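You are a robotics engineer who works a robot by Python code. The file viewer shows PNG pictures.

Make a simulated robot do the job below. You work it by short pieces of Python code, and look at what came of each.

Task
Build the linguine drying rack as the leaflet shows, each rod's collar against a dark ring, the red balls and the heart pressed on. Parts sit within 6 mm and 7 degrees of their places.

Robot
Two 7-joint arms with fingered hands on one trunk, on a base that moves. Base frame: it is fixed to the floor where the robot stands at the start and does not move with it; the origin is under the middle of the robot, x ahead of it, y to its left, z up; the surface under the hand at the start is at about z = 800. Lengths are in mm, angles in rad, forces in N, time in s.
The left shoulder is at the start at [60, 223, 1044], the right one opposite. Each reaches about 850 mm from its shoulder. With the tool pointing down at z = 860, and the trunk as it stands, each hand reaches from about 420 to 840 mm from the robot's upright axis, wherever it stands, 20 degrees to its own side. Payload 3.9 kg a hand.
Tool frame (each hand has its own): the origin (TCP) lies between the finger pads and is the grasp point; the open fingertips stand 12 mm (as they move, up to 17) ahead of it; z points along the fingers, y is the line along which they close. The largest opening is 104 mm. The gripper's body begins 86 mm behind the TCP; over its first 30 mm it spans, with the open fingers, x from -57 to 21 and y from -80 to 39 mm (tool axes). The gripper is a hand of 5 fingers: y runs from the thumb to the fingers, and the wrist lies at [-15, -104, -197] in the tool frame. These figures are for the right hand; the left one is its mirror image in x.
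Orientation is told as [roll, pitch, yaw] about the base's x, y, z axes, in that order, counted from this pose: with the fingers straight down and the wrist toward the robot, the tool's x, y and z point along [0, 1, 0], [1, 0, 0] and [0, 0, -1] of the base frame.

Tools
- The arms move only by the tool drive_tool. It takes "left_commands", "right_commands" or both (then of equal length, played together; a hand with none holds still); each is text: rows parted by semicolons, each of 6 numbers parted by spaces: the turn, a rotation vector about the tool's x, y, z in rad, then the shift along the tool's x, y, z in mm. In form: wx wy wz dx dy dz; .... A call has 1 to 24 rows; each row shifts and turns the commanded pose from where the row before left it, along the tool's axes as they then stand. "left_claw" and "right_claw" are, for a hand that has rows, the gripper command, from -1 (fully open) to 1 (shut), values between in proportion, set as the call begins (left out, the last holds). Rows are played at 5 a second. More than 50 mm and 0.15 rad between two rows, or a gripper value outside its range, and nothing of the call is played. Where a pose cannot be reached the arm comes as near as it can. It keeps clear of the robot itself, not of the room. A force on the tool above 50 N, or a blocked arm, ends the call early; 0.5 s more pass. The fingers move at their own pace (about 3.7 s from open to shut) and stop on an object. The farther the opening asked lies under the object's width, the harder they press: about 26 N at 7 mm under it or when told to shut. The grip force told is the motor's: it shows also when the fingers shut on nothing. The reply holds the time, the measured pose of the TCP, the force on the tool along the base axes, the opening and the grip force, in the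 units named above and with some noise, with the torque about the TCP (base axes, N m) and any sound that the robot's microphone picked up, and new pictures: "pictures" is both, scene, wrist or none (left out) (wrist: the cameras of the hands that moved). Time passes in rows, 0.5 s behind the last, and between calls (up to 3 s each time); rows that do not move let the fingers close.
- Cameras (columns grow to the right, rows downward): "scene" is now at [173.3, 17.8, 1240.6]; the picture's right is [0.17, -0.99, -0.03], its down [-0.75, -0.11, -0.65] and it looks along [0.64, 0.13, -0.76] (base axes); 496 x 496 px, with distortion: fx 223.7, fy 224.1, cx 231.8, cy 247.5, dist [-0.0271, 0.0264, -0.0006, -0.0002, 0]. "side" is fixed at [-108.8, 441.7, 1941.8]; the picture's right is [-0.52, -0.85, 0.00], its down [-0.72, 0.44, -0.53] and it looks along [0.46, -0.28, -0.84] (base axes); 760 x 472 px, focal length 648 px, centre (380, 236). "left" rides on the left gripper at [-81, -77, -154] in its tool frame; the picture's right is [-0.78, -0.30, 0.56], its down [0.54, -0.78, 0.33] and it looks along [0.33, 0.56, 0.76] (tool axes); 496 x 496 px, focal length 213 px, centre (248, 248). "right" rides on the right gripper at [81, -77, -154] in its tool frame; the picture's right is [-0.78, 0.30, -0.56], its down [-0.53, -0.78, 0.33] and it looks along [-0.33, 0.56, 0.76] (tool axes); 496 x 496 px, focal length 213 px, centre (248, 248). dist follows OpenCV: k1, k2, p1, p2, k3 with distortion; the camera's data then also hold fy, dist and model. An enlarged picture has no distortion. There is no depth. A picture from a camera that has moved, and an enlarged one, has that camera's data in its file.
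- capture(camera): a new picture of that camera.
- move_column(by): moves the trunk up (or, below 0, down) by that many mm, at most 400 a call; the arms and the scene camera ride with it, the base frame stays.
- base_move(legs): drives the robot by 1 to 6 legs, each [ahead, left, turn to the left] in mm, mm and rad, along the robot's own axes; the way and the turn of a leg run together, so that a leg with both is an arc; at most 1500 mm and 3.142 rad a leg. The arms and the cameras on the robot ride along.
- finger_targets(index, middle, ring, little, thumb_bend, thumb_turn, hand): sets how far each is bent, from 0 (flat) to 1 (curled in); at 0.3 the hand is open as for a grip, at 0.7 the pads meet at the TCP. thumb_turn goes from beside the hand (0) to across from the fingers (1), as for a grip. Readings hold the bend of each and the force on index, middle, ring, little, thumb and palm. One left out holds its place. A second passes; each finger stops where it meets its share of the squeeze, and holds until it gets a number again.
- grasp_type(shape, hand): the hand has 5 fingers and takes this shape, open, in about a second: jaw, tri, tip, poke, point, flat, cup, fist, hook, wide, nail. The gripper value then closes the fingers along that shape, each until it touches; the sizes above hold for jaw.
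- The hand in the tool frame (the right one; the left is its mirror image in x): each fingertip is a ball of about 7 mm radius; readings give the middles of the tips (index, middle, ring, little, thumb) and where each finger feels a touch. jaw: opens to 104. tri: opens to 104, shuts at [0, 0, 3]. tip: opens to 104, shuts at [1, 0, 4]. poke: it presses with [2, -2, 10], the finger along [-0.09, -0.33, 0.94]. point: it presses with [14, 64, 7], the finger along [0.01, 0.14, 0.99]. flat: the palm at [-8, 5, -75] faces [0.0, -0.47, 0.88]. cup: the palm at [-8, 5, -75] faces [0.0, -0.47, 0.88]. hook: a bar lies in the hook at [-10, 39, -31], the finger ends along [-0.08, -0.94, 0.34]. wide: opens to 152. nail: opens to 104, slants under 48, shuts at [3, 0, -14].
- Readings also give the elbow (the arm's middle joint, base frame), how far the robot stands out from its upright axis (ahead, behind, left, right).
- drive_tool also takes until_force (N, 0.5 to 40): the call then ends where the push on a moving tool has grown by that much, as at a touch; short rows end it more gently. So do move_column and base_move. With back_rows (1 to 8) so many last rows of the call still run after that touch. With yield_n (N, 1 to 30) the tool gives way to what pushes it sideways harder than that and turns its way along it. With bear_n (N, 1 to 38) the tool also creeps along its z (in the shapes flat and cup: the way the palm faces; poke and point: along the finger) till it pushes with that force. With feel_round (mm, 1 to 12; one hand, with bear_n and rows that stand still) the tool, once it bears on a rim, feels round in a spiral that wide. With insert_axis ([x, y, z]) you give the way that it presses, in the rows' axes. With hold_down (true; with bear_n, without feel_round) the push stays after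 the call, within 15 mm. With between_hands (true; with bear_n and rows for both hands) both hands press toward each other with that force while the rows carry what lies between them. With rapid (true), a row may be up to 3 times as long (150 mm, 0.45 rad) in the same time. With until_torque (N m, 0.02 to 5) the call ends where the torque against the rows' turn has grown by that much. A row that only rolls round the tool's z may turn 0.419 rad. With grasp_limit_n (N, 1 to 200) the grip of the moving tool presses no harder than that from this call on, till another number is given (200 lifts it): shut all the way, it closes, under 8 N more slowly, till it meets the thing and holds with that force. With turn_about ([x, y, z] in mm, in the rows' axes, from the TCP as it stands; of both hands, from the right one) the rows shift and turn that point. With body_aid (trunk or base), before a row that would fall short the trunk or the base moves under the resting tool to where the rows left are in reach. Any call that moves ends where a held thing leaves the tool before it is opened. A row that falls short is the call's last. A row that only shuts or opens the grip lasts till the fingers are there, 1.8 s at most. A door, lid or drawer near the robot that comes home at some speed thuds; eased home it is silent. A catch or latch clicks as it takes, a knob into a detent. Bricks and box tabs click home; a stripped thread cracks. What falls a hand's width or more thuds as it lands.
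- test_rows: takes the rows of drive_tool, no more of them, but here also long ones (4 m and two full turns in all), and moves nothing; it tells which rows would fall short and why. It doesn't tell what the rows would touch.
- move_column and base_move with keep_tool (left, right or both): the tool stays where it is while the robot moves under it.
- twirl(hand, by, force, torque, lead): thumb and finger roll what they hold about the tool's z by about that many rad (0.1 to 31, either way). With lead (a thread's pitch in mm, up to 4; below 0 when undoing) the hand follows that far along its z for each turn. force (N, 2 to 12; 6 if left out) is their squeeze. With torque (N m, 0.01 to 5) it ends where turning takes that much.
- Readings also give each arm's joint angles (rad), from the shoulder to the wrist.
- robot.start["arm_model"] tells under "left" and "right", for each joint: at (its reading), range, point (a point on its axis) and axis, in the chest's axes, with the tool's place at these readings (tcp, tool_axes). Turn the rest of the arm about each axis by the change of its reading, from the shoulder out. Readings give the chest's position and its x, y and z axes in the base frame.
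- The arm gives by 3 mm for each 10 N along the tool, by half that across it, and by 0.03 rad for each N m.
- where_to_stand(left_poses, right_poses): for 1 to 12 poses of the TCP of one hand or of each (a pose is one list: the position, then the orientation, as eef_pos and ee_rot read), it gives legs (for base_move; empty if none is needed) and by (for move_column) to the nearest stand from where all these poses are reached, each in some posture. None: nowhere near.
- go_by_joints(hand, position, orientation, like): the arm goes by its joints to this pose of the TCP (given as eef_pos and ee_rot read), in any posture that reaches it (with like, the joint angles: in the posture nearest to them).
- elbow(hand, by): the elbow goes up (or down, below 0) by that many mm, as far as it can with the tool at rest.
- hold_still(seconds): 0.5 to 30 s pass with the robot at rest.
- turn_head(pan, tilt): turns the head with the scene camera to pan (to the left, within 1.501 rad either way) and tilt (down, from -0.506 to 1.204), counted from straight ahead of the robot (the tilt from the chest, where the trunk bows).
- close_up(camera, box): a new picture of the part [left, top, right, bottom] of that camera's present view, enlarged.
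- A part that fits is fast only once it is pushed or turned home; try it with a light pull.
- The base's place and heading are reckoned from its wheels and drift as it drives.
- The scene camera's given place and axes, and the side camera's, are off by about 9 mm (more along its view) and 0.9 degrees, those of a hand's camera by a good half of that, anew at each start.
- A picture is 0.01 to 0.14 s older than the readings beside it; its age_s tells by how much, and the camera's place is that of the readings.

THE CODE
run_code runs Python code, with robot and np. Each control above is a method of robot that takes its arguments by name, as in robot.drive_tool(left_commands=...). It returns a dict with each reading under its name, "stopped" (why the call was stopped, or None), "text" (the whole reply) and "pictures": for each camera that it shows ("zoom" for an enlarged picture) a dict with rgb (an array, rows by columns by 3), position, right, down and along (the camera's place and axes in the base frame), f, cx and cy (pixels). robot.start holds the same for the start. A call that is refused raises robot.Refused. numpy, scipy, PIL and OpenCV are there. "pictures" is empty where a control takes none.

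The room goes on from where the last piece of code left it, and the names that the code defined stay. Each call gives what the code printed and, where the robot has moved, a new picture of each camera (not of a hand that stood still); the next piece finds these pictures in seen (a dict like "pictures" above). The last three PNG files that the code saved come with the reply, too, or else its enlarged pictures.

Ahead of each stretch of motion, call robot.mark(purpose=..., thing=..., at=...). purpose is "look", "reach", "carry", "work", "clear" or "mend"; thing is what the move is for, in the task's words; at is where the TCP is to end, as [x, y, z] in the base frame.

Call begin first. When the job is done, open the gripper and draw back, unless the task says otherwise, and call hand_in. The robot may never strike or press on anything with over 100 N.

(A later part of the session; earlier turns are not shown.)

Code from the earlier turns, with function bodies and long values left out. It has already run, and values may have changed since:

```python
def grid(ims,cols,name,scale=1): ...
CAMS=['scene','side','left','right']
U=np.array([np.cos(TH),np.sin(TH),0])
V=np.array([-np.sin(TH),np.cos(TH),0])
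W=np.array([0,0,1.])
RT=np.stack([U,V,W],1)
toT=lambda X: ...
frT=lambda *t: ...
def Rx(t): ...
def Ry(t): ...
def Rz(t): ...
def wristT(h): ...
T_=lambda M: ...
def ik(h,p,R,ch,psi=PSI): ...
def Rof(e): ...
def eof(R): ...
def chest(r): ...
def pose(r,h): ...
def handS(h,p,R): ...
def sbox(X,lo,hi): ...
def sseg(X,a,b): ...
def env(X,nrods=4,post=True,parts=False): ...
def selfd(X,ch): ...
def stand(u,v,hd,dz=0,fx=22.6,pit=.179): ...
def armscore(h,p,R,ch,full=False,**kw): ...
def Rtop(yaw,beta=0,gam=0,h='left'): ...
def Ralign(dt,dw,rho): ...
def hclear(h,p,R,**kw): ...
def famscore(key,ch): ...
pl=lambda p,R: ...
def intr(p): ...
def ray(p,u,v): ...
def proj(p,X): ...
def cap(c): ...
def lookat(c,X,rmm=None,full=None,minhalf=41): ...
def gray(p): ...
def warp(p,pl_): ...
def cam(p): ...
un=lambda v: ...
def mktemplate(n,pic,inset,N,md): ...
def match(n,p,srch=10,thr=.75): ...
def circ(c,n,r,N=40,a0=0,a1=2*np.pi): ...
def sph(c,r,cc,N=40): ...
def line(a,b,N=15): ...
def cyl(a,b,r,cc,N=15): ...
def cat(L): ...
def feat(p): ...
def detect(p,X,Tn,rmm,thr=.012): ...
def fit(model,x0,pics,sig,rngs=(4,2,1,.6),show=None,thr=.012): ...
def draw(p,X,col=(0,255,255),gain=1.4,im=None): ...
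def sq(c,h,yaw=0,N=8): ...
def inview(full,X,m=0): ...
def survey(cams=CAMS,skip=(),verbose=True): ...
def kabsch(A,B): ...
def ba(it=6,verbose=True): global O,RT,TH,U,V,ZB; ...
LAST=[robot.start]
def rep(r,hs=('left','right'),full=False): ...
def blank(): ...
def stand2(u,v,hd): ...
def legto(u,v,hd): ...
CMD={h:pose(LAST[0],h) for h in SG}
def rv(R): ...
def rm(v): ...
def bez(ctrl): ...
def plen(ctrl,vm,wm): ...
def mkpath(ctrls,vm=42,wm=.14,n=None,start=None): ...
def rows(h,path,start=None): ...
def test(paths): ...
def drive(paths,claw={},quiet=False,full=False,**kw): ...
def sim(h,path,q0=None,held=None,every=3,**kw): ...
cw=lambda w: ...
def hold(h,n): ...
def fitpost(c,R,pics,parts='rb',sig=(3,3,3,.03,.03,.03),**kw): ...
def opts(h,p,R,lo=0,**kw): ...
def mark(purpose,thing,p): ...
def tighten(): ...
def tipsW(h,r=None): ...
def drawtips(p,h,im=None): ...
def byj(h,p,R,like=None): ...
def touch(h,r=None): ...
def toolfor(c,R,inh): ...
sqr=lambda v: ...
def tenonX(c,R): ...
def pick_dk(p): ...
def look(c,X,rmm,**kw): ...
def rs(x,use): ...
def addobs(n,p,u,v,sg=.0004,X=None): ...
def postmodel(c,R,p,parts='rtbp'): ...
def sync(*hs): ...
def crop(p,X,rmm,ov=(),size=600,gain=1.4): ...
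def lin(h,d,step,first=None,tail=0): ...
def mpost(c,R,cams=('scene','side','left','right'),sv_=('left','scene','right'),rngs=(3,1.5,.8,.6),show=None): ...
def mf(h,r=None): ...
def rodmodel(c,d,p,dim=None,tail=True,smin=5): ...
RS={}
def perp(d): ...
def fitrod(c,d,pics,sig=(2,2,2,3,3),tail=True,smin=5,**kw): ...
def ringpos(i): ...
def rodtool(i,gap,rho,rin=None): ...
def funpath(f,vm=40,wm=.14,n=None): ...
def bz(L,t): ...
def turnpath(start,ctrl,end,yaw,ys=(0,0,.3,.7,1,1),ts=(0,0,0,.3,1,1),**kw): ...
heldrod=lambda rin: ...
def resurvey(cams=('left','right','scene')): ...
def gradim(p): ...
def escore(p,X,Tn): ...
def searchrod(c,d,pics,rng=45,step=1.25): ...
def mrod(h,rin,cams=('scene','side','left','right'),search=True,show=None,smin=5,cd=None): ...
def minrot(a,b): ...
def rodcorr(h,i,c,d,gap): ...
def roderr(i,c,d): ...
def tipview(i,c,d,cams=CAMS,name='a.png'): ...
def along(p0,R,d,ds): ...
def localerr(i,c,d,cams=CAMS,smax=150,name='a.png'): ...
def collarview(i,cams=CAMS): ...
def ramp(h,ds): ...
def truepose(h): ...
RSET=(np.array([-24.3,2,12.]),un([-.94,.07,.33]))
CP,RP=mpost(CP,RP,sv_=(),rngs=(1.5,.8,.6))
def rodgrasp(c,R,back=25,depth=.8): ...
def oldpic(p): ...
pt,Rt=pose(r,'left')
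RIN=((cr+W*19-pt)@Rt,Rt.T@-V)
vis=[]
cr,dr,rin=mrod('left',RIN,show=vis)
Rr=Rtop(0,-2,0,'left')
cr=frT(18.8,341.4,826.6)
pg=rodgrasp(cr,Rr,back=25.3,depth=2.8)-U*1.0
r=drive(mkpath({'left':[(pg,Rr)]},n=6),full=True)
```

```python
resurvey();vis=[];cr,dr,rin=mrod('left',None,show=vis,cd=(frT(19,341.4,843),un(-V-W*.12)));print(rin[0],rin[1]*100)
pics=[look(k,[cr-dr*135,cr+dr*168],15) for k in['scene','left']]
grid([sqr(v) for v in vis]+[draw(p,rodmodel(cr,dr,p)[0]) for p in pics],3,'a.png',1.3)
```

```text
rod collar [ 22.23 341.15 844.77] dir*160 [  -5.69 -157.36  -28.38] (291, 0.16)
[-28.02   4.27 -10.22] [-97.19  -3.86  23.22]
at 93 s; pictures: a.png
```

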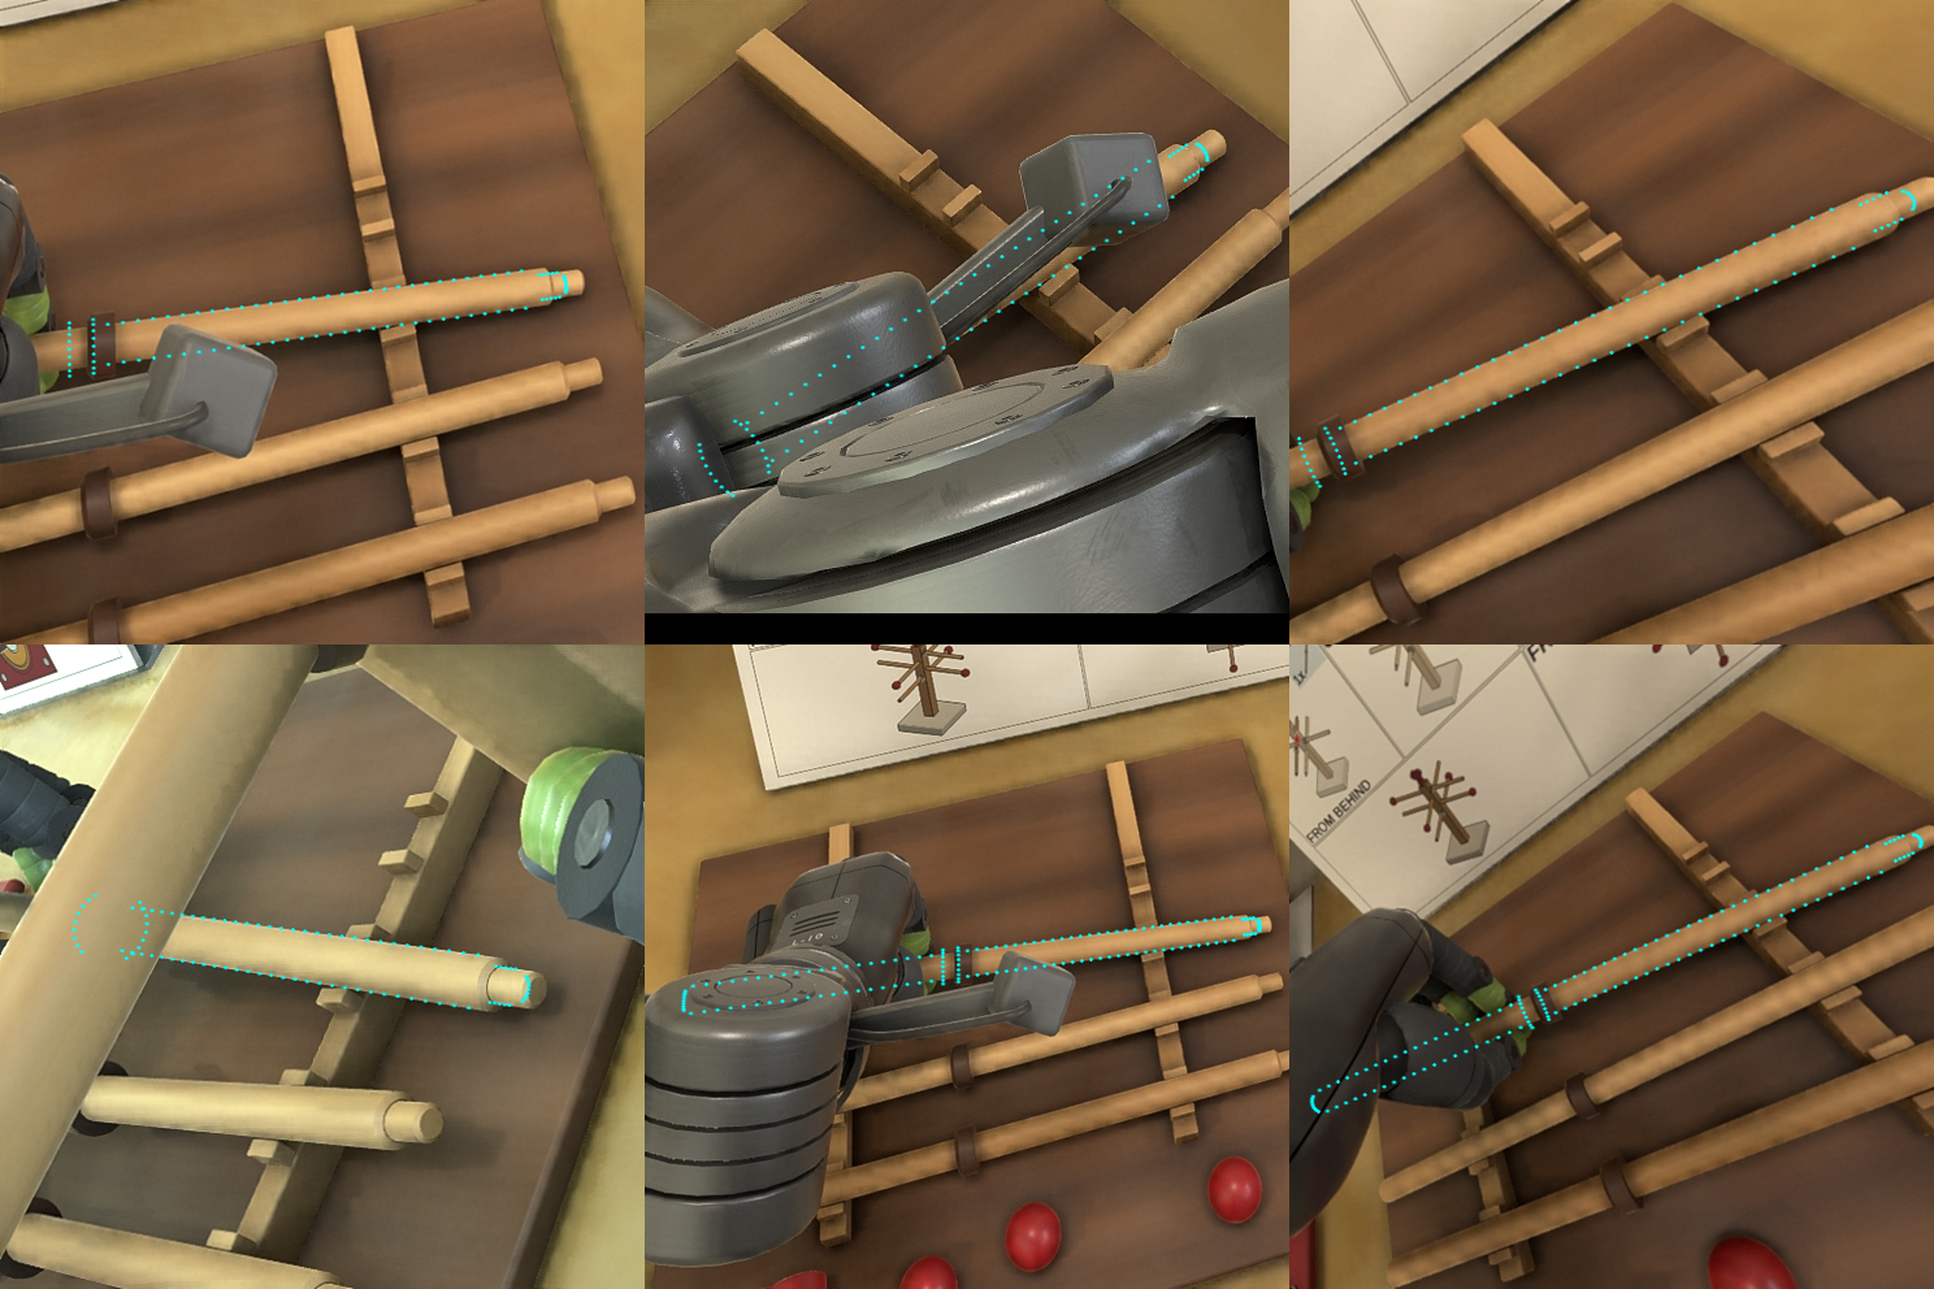

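```python
CMD['left']=truepose('left');p1=frT(17.5,364,824)
r=drive(mkpath({'left':[(p1,Rr)]},n=2),quiet=True)
r=drive({'left':[(p1,Rr)]*2},{'left':cw(20)},full=True)
resurvey()
def trayrod(u,v,cams=('scene','left','right'),show=True):
    c0=frT(u,v,826.6);pics=[look(k,[c0+V*135,c0-V*168],15) for k in cams];best=None
    for dv in(-6,-3,0,3,6):
        RS.clear()
        g=lambda x:(c0+V*(dv+x[0])+U*x[1],un(-V*160+U*(x[2]-x[1])))
        x=fit(lambda x,p:rodmodel(*g(x),p),np.zeros(3),pics,[3,3,3],rngs=(4,2,1,.6));c_,d_=g(x);sc_=0
        for p in pics: X,Tn=rodmodel(c_,d_,p);sc_+=escore(p,X[-36:],Tn[-36:]).mean()
        if best is None or sc_>best[0]: best=(sc_,c_,d_,fit.q)
    print('tray rod',toT(best[1]),best[2]@RT*160,best[3])
    grid([sqr(draw(p,rodmodel(best[1],best[2],p)[0])) for p in pics],3,'a.png',1.3);return best[1:3]
cr,dr=trayrod(19,336)
```

```text
left err T [-2.44 -0.5   0.3 ] deg [0.05 0.29 0.14]
t 95.1 stopped: None []
left T [ 15.06 363.5  824.3 ] rot [-0.03  0.01  0.27] F [-0.25 -0.14 -0.1 ] M [-0.02 -0.07  0.01] w 20.7 g 0.1 
   q [0.679, 1.012, -1.536, 2.306, 0.091, -1.517, 1.888] ff [0.0, 0.1, 0.0, 0.0, 0.0, 0.1]
   tips [[-5.6, 17.0, 4.0], [10.5, 17.6, 3.1], [27.5, 16.3, 0.6], [42.8, 19.2, -13.2], [0.1, -17.9, 2.8]] []
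tray rod [ 18.37 330.34 826.6 ] [   0.8 -160.     0. ] (333, 0.16)
at 95 s; pictures: scene, left, side, a.png
```

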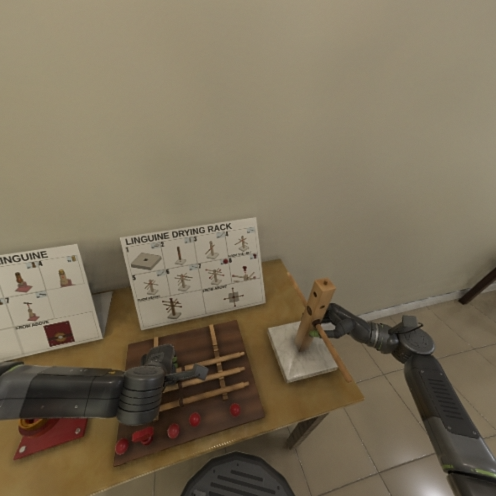

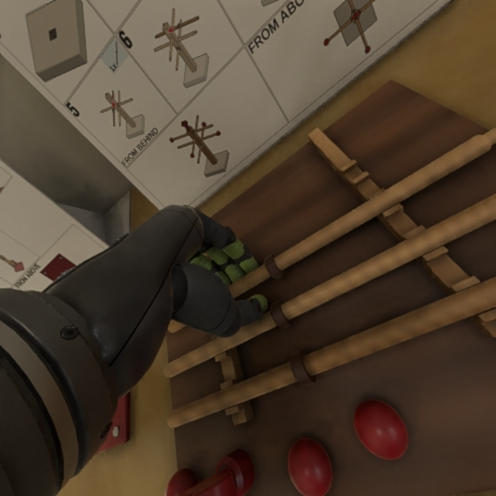

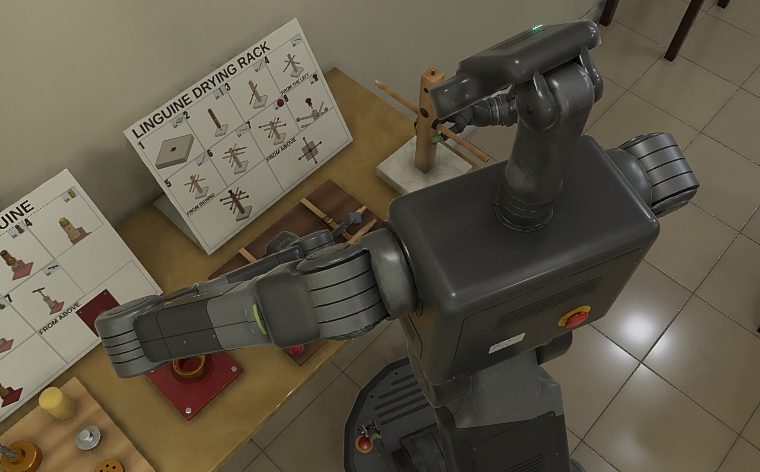

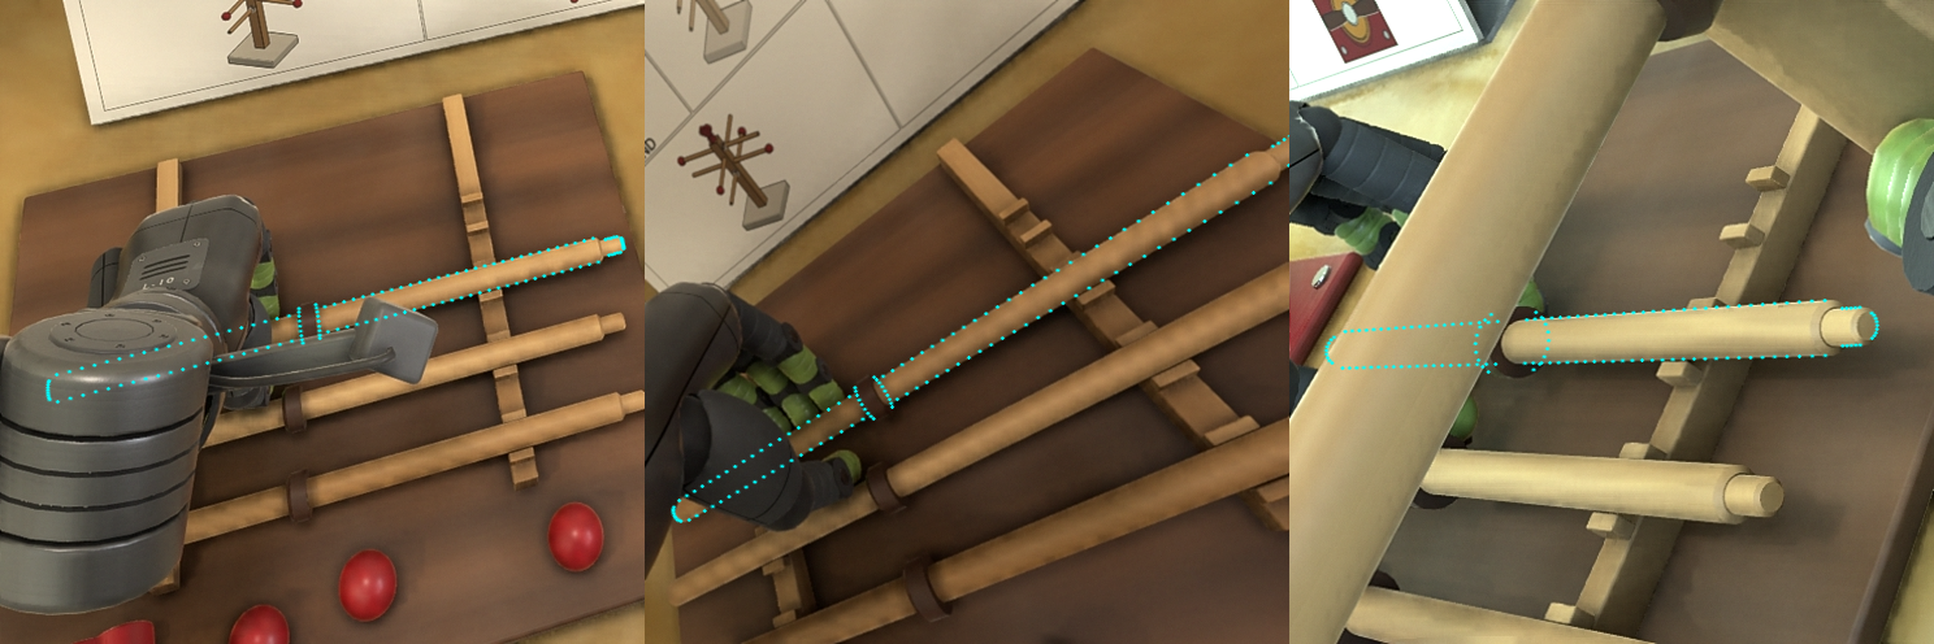

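```python
pg=rodgrasp(cr,Rr,back=26,depth=2.8);CMD['left']=truepose('left')
r=drive(mkpath({'left':[(pg,Rr)]},n=2),quiet=True)
resurvey();tp=truepose('left');print(toT(tp[0]),toT(pg));CMD['left']=tp
r=drive({'left':[(pg,Rr)]*5},{'left':1},full=True,grasp_limit_n=20)
resurvey();print(toT(truepose('left')[0]));blank()
```

```text
[ 18.9  355.51 829.73] [ 18.39 356.44 829.4 ]
left err T [-0.38  0.86 -1.2 ] deg [ 0.05  0.29 -0.32]
t 97.3 stopped: None []
left T [ 18.01 357.3  828.2 ] rot [-0.03  0.01  0.26] F [ 1.07  0.13 -0.4 ] M [ 0.05 -0.01 -0.07] w 3.2 g 19.8 
   q [0.693, 1.002, -1.525, 2.307, 0.108, -1.524, 1.868] ff [11.5, 5.2, 4.5, 0.0, 20.2, 0.0]
   tips [[-7.4, 9.2, 4.9], [9.0, 9.5, 4.4], [26.8, 9.3, 1.0], [44.3, 5.4, -12.3], [-0.4, -12.5, 2.5]] [('left_touch', [[-8.2, 5.2, 3.7], [9.4, 5.3, 3.3], [27.6, 5.1, 1.1], None, [-1.2, -6.3, 3.2]])]
[ 17.5  357.06 828.83]
at 97 s; pictures: scene, left, side, z.png
```

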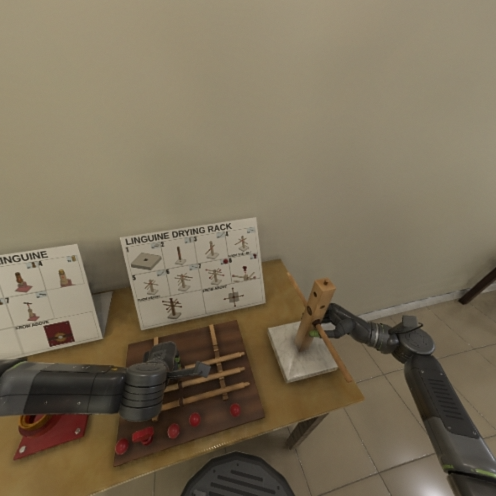

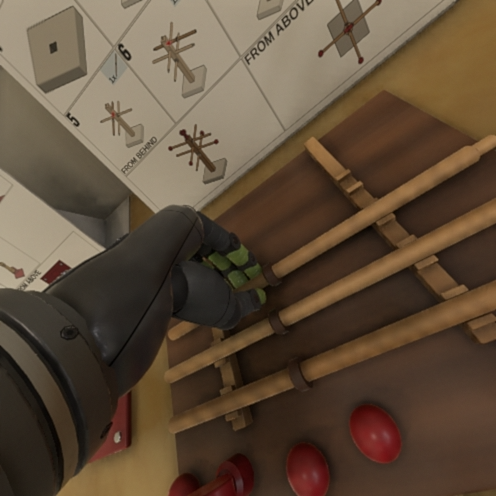

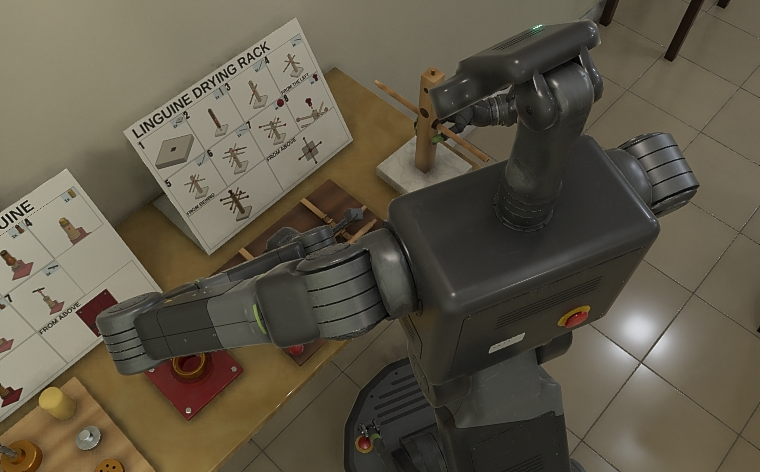

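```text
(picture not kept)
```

```python
tp=truepose('left');RIN=((cr-tp[0])@tp[1],tp[1].T@dr);print(RIN[0],RIN[1]*100)
mark('carry','second rod',rodtool(1,-166,-35,RIN)[0])
r=drive({'left':ramp('left',[W*x for x in(3,8,14,20)])},full=True)
resurvey();vis=[];cr,dr,rin=mrod('left',RIN,show=vis);print(rin[0],rin[1]*100);grid([sqr(v) for v in vis],4,'a.png')
```

```text
[-26.62   1.03   3.12] [-99.94   1.19   3.36]
left err T [-0.67  0.94 -2.  ] deg [ 0.17  0.29 -0.2 ]
t 98.7 stopped: None []
left T [ 17.67 357.38 847.4 ] rot [-0.03  0.01  0.26] F [ 0.33 -0.71 -0.4 ] M [ 0.02  0.04 -0.02] w 2.9 g 19.7 
   q [0.714, 1.018, -1.497, 2.358, 0.15, -1.564, 1.85] ff [12.5, 4.6, 2.6, 0.1, 20.2, 0.0]
   tips [[-6.7, 9.8, 5.1], [9.7, 8.8, 4.0], [27.1, 6.5, 0.6], [43.2, 5.2, -12.3], [-2.0, -10.5, 3.4]] [('left_touch', [[-7.7, 6.4, 2.9], [9.8, 3.7, 3.2], [26.6, 2.0, 1.0], None, [-1.3, -6.4, 2.5]])]
rod collar [ 20.1  329.97 845.87] dir*160 [  14.5  -159.33    1.99] (320, 0.12)
[-27.28   2.58   2.39] [-99.53   9.48   1.89]
at 99 s; pictures: scene, left, side, a.png
```

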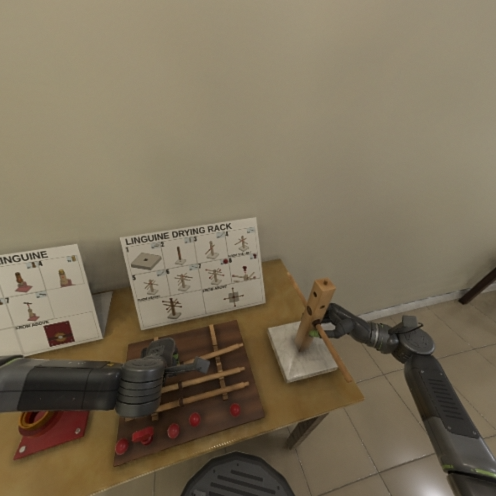

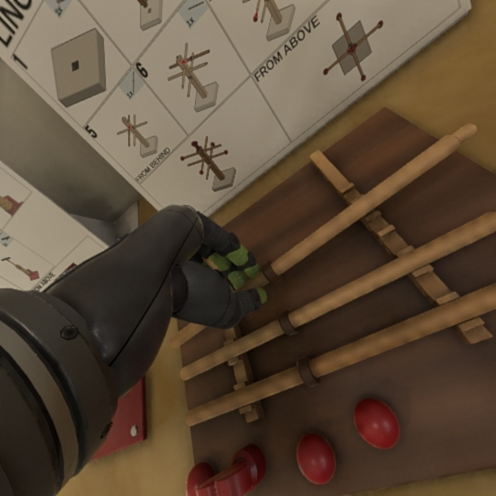

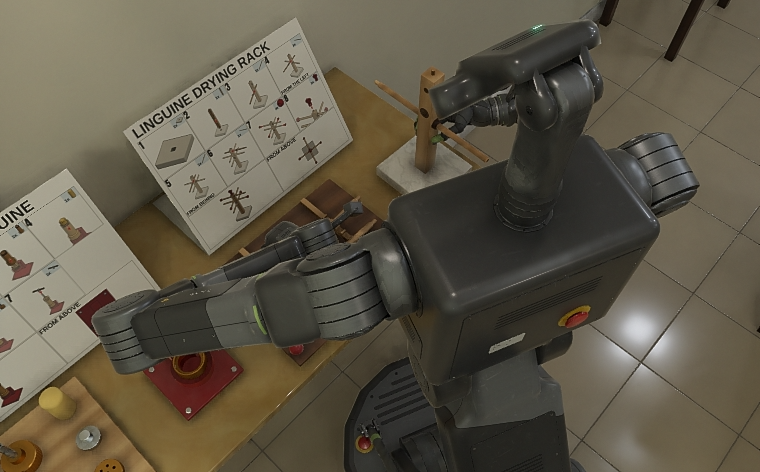

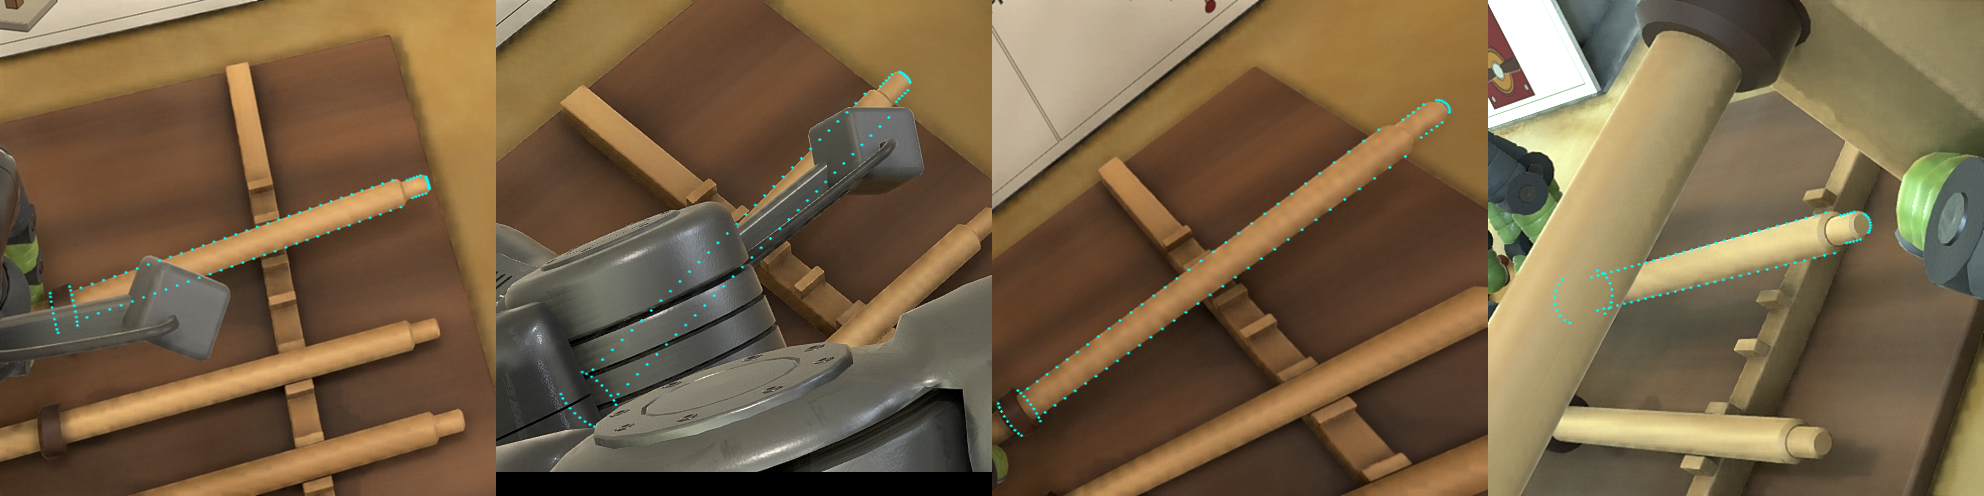

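```python
RIN=rin;CMD['left']=truepose('left');tg=rodtool(1,14,-35,RIN);p0,R0_=CMD['left']
pa=mkpath({'left':[(p0+W*70,R0_),(tg[0]+V*40-W*25+U*15,tg[1]),tg]},vm=28);test({'left':pa['left']+[rodtool(1,-170,-35,RIN)]})
r=drive(pa,full=True);rep(r,['right'])
resurvey();vis=[];cr,dr,rin=mrod('left',RIN,show=vis);print(rin[0],rin[1]*100)
CP,RP=mpost(CP,RP,sv_=(),rngs=(1.5,.8,.6));roderr(1,cr,dr)
grid([sqr(v) for v in vis],2,'a.png',1.5)
```

```text
every row is in reach
left fingertips at the last pose, as now bent (base frame): [[600.0, -72.0, 1002.0], [596.0, -55.0, 1002.0], [593.0, -38.0, 1005.0], [595.0, -21.0, 1015.0], [583.0, -69.0, 1015.0]]
left err T [0.34 0.81 1.26] deg [0.06 0.06 0.49]
t 101.2 stopped: None []
left T [   0.03  224.32 1010.5 ] rot [-0.08  0.61  0.16] F [ 0.28 -0.49  0.2 ] M [ 0.02 -0.01 -0.03] w 3.0 g 19.8 
   q [1.21, 0.661, -1.182, 2.051, 1.337, -1.772, 1.662] ff [12.8, 4.3, 3.5, 0.0, 20.7, 0.0]
   tips [[-8.7, 8.7, 4.1], [10.8, 9.1, 4.7], [27.0, 7.7, 0.0], [43.2, 5.2, -12.3], [-1.0, -10.8, 3.7]] [('left_touch', [[-8.1, 4.4, 3.1], [9.8, 3.8, 2.1], [27.0, 2.4, 0.4], None, [-0.7, -6.5, 3.1]])]
t 101.2 stopped: None []
right T [ -0.78  -0.82 931.9 ] rot [ 1.41 -0.03  0.26] F [-3.06  0.93 -0.3 ] M [-0.12 -0.12 -0.03] w 22.8 g 26.2 
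   q [0.283, 0.356, -0.11, 1.351, 1.826, -1.306, -0.061] ff [12.5, 5.7, 4.0, 3.9, 25.9, 0.0]
rod collar [  -1.26  197.09 1010.45] dir*160 [  -1.41 -159.87    6.4 ] (345, 0.18)
[-27.21   1.24   1.48] [-99.86   5.2   -0.11]
post [-0.14 -0.01 -0.11] [-0.01 -0.01  0.24] (618, 0.19)
tip gap 15.0 lateral at ring [-2.63 -0.01  9.54] angle [-2.28 -0.01 -0.72]
at 101 s; pictures: scene, left, side, a.png
```

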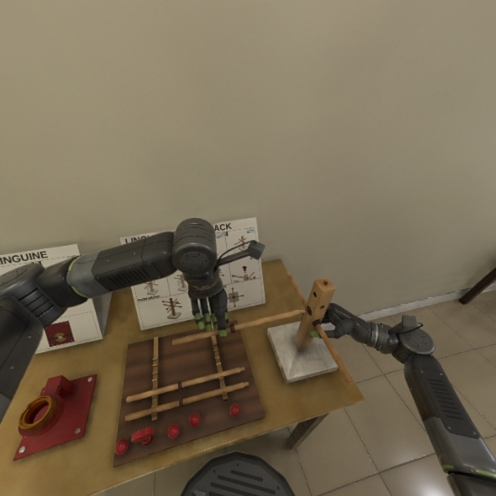

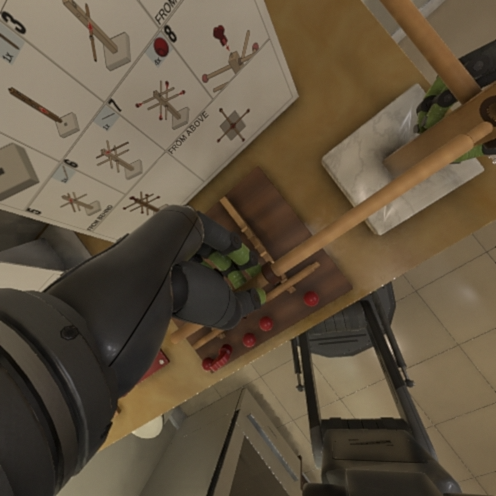

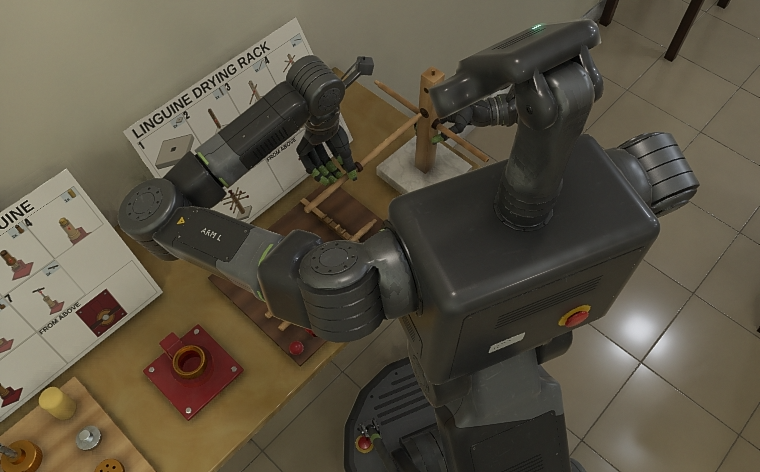

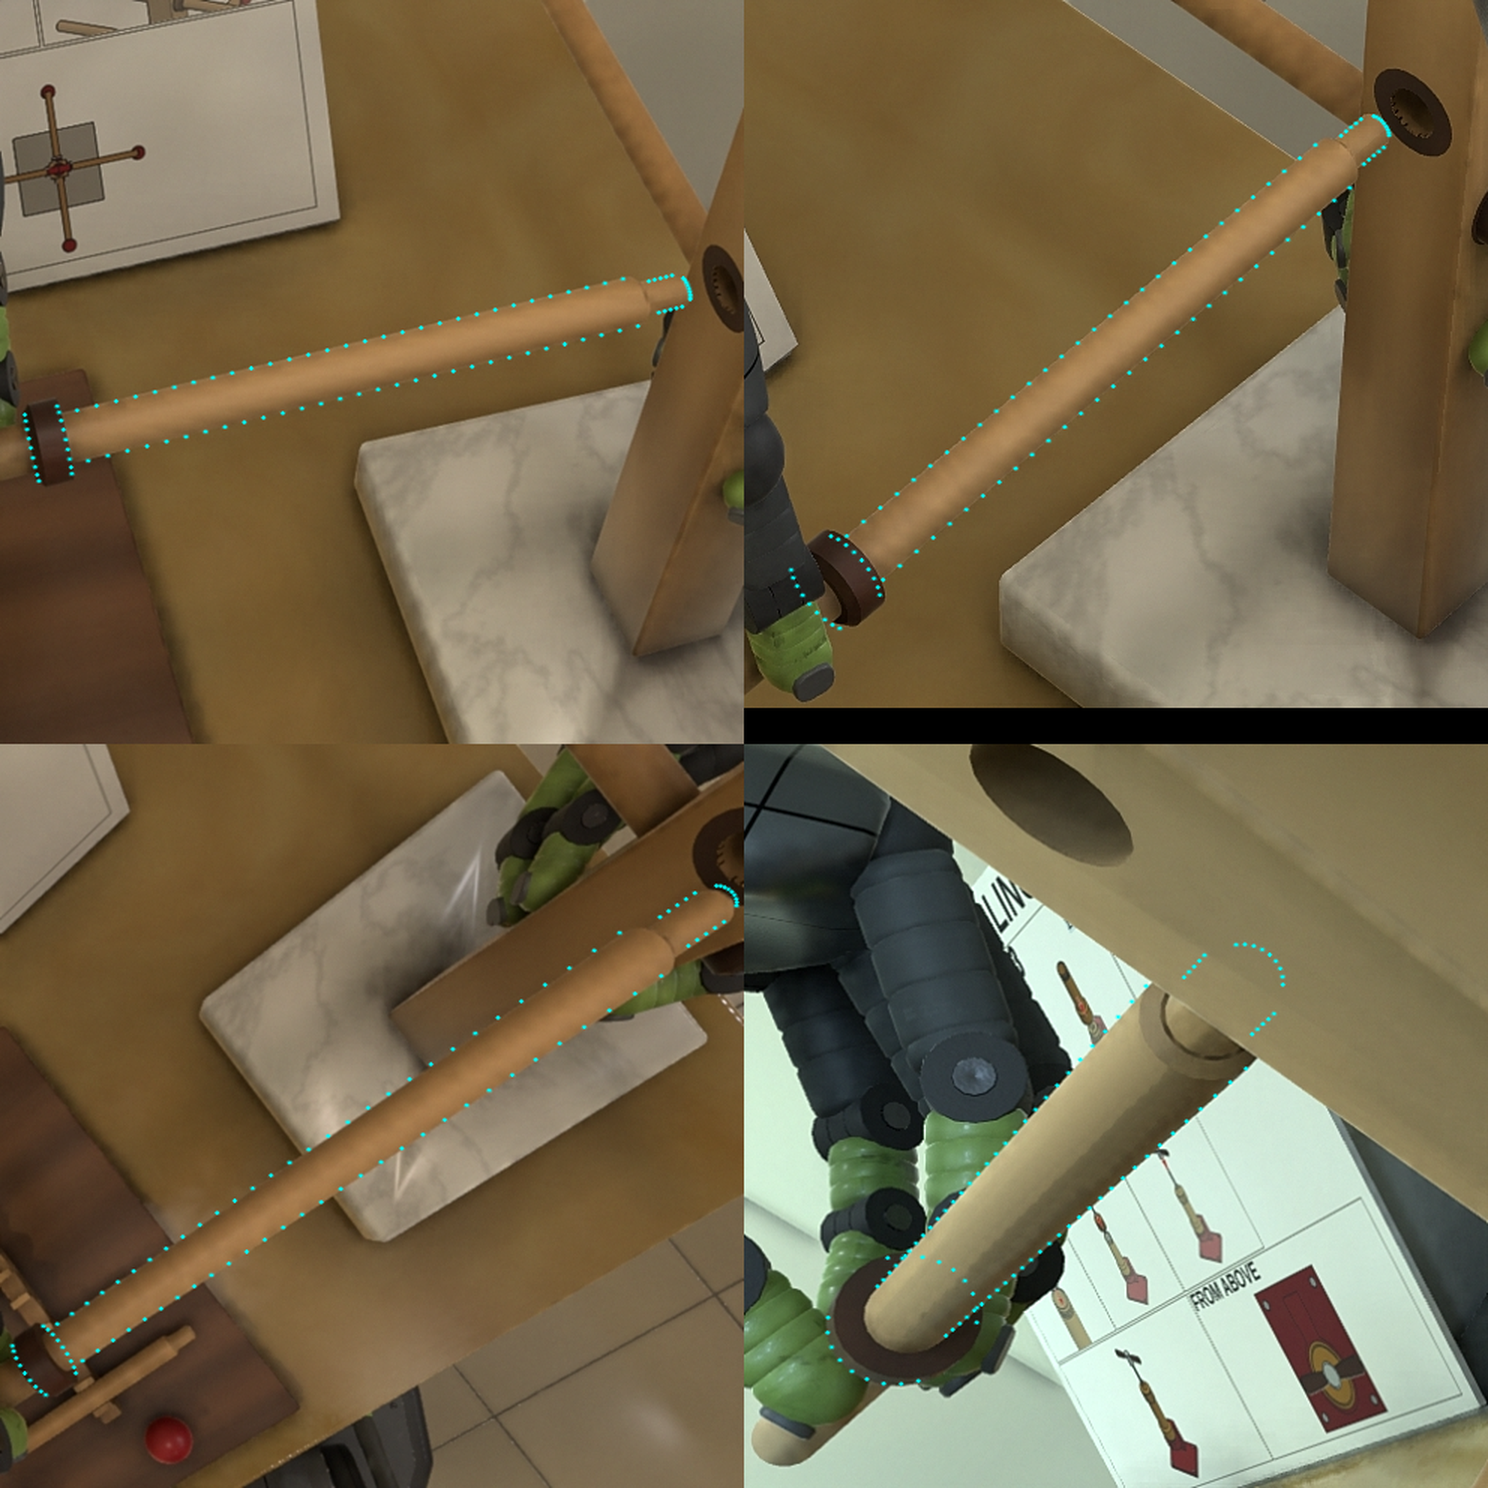

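```python
def laterr(i,c,d):
    rc,rd=ringpos(i);return c+d*((rc-c)@rd/(d@rd))-rc
rc,rd=ringpos(1);CMD['left']=truepose('left')
r=drive(mkpath({'left':[rodcorr('left',1,cr,dr,9),rodcorr('left',1,cr,dr,2.5)]},vm=8,wm=.04),quiet=True)
resurvey();cr,dr,rin=mrod('left',rin);print(rin[0],rin[1]*100);roderr(1,cr,dr)
tipview(1,cr,dr,name='b.png')
if np.linalg.norm(laterr(1,cr,dr))<4:
    p0,R_=rodcorr('left',1,cr,dr,0);mark('work','second rod',p0+rd*166)
    r=drive({'left':along(p0,R_,rd,[-1.5,2,6,10])},until_force=4,full=True)
    resurvey();cr,dr,rin=mrod('left',rin,search=False);print(rin[0],rin[1]*100);roderr(1,cr,dr)
    e=localerr(1,cr,dr,cams=('scene','side','left'))
```

```text
rod collar [  -4.25  185.08 1011.9 ] dir*160 [ -27.46 -156.8    16.08] (154, 0.26)
[-26.29  -4.11  -0.44] [-98.92 -14.61   1.51]
tip gap 6.4 lateral at ring [-33.6   -0.15  21.08] angle [ -5.75  -0.03 -10.08]
at 103 s; pictures: scene, left, side, b.png
```

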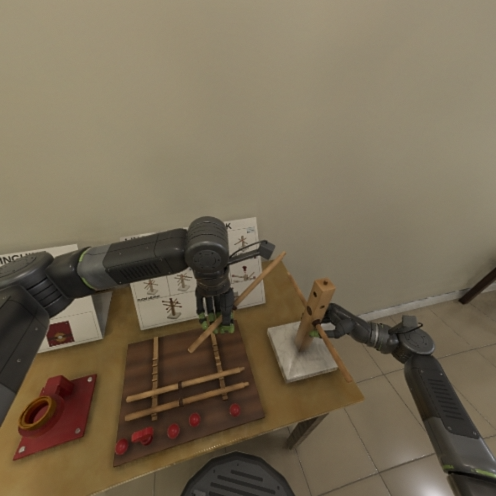

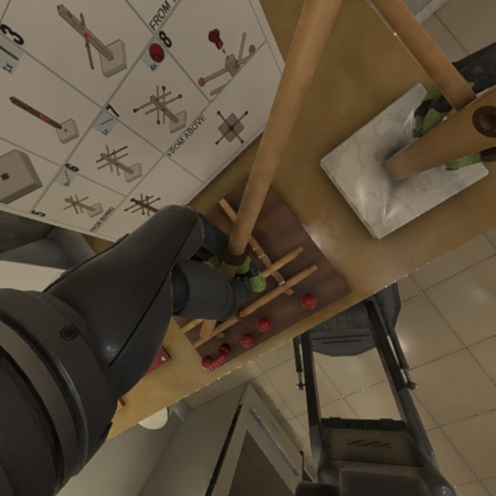

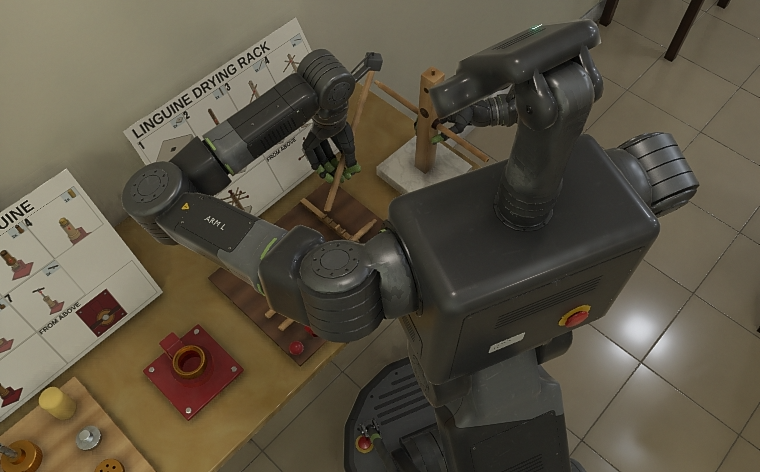

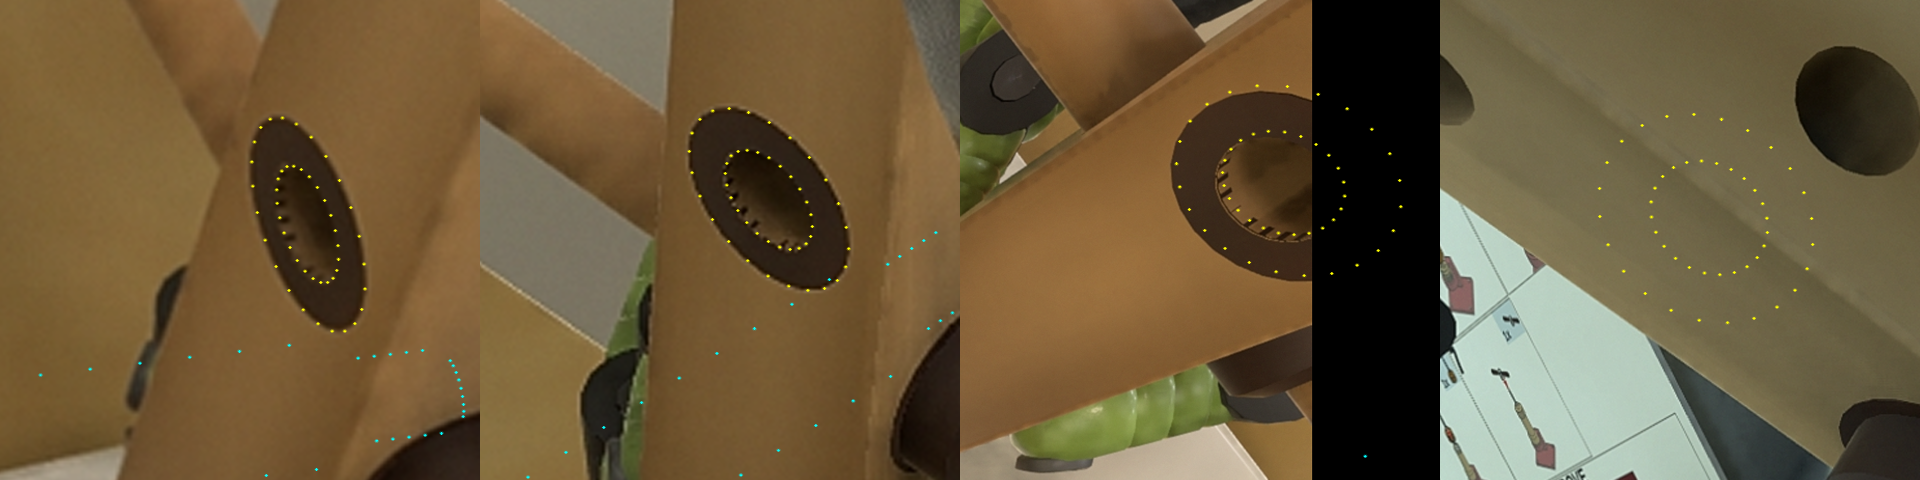

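```python
print(LAST[0]['text'])
pt,Rt=truepose('left')
pcs={k:look(k,pt,45) for k in CAMS}
grid([crop(pcs[k],pt,48,size=700) for k in CAMS],2,'a.png')
pw={k:look(k,pt+W*30-V*30,150) for k in CAMS}
grid([sqr(np.clip(pw[k]['rgb']*1.3,0,255).astype(np.uint8)) for k in CAMS],2,'b.png',1.5)
```

```text
clock: 103.4
left_eef_pos: [547.1, 99.5, 1008.4]
left_ee_rot: [-0.037, 0.603, 0.198]
left_force: [-1.0, -0.2, -1.0]
left_torque: [0.03, 0.03, -0.02]
left_grip_width: 0.1
left_grip_force: 19.3
left_shape: jaw
left_bend: [0.72, 0.7, 0.71, 0.71, 0.76, 1.0]
left_finger forces: [1.2, 0.0, 0.8, 1.2, 2.2, 0.1]
left_fingertips: [[-7.6, -2.0, 2.2], [10.5, 7.0, 4.4], [27.5, 2.4, -1.0], [45.9, 2.5, -11.9], [1.4, 4.2, -1.1]]
left_touch: [[-14.0, 14.1, -47.0], -, [30.2, 1.3, -6.5], [42.6, 0.2, -9.5], [3.5, -3.1, -24.8]]
left_joint angles: [1.288, 0.618, -1.272, 2.009, 1.361, -1.758, 1.702]
left_elbow: [524.1, 421.6, 1169.1]
right_eef_pos: [601.3, -105.6, 931.5]
right_ee_rot: [1.413, -0.034, 0.256]
right_force: [-3.4, 0.5, 1.0]
right_torque: [-0.09, -0.17, -0.06]
right_grip_width: 23.1
right_grip_force: 25.7
right_shape: jaw
right_bend: [0.59, 0.59, 0.6, 0.65, 0.6, 1.0]
right_finger forces: [11.8, 5.7, 3.4, 4.0, 24.8, 0.0]
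right_fingertips: [[6.9, 21.1, 3.9], [-11.0, 21.5, 3.8], [-27.2, 20.7, -0.3], [-41.8, 16.3, -13.0], [2.1, -19.9, 3.4]]
right_touch: [[7.3, 17.2, 4.0], [-10.8, 17.0, 4.0], [-27.3, 16.7, 0.4], [-41.7, 15.6, -7.7], [1.2, -14.9, 1.8]]
right_joint angles: [0.281, 0.356, -0.108, 1.353, 1.826, -1.306, -0.059]
right_elbow: [247.2, -275.4, 951.5]
left joints allow a turn about the tool's z of: [4.014, -2.094]
trunk travel left (down, up): [-358.0, 33.0]
robot x, y, heading: [189.4, 71.3, -0.15]
stands out: [511.0, 328.0, 467.0, 398.0]
chest position: [159.3, 74.9, 1243.6]
chest axes: [[0.9883, -0.1521, -0.0057], [0.1521, 0.9884, 0.0002], [0.0055, -0.0011, 1.0]]
head pan, tilt: [0.171, 0.684]
at 103 s; pictures: a.png, b.png
```

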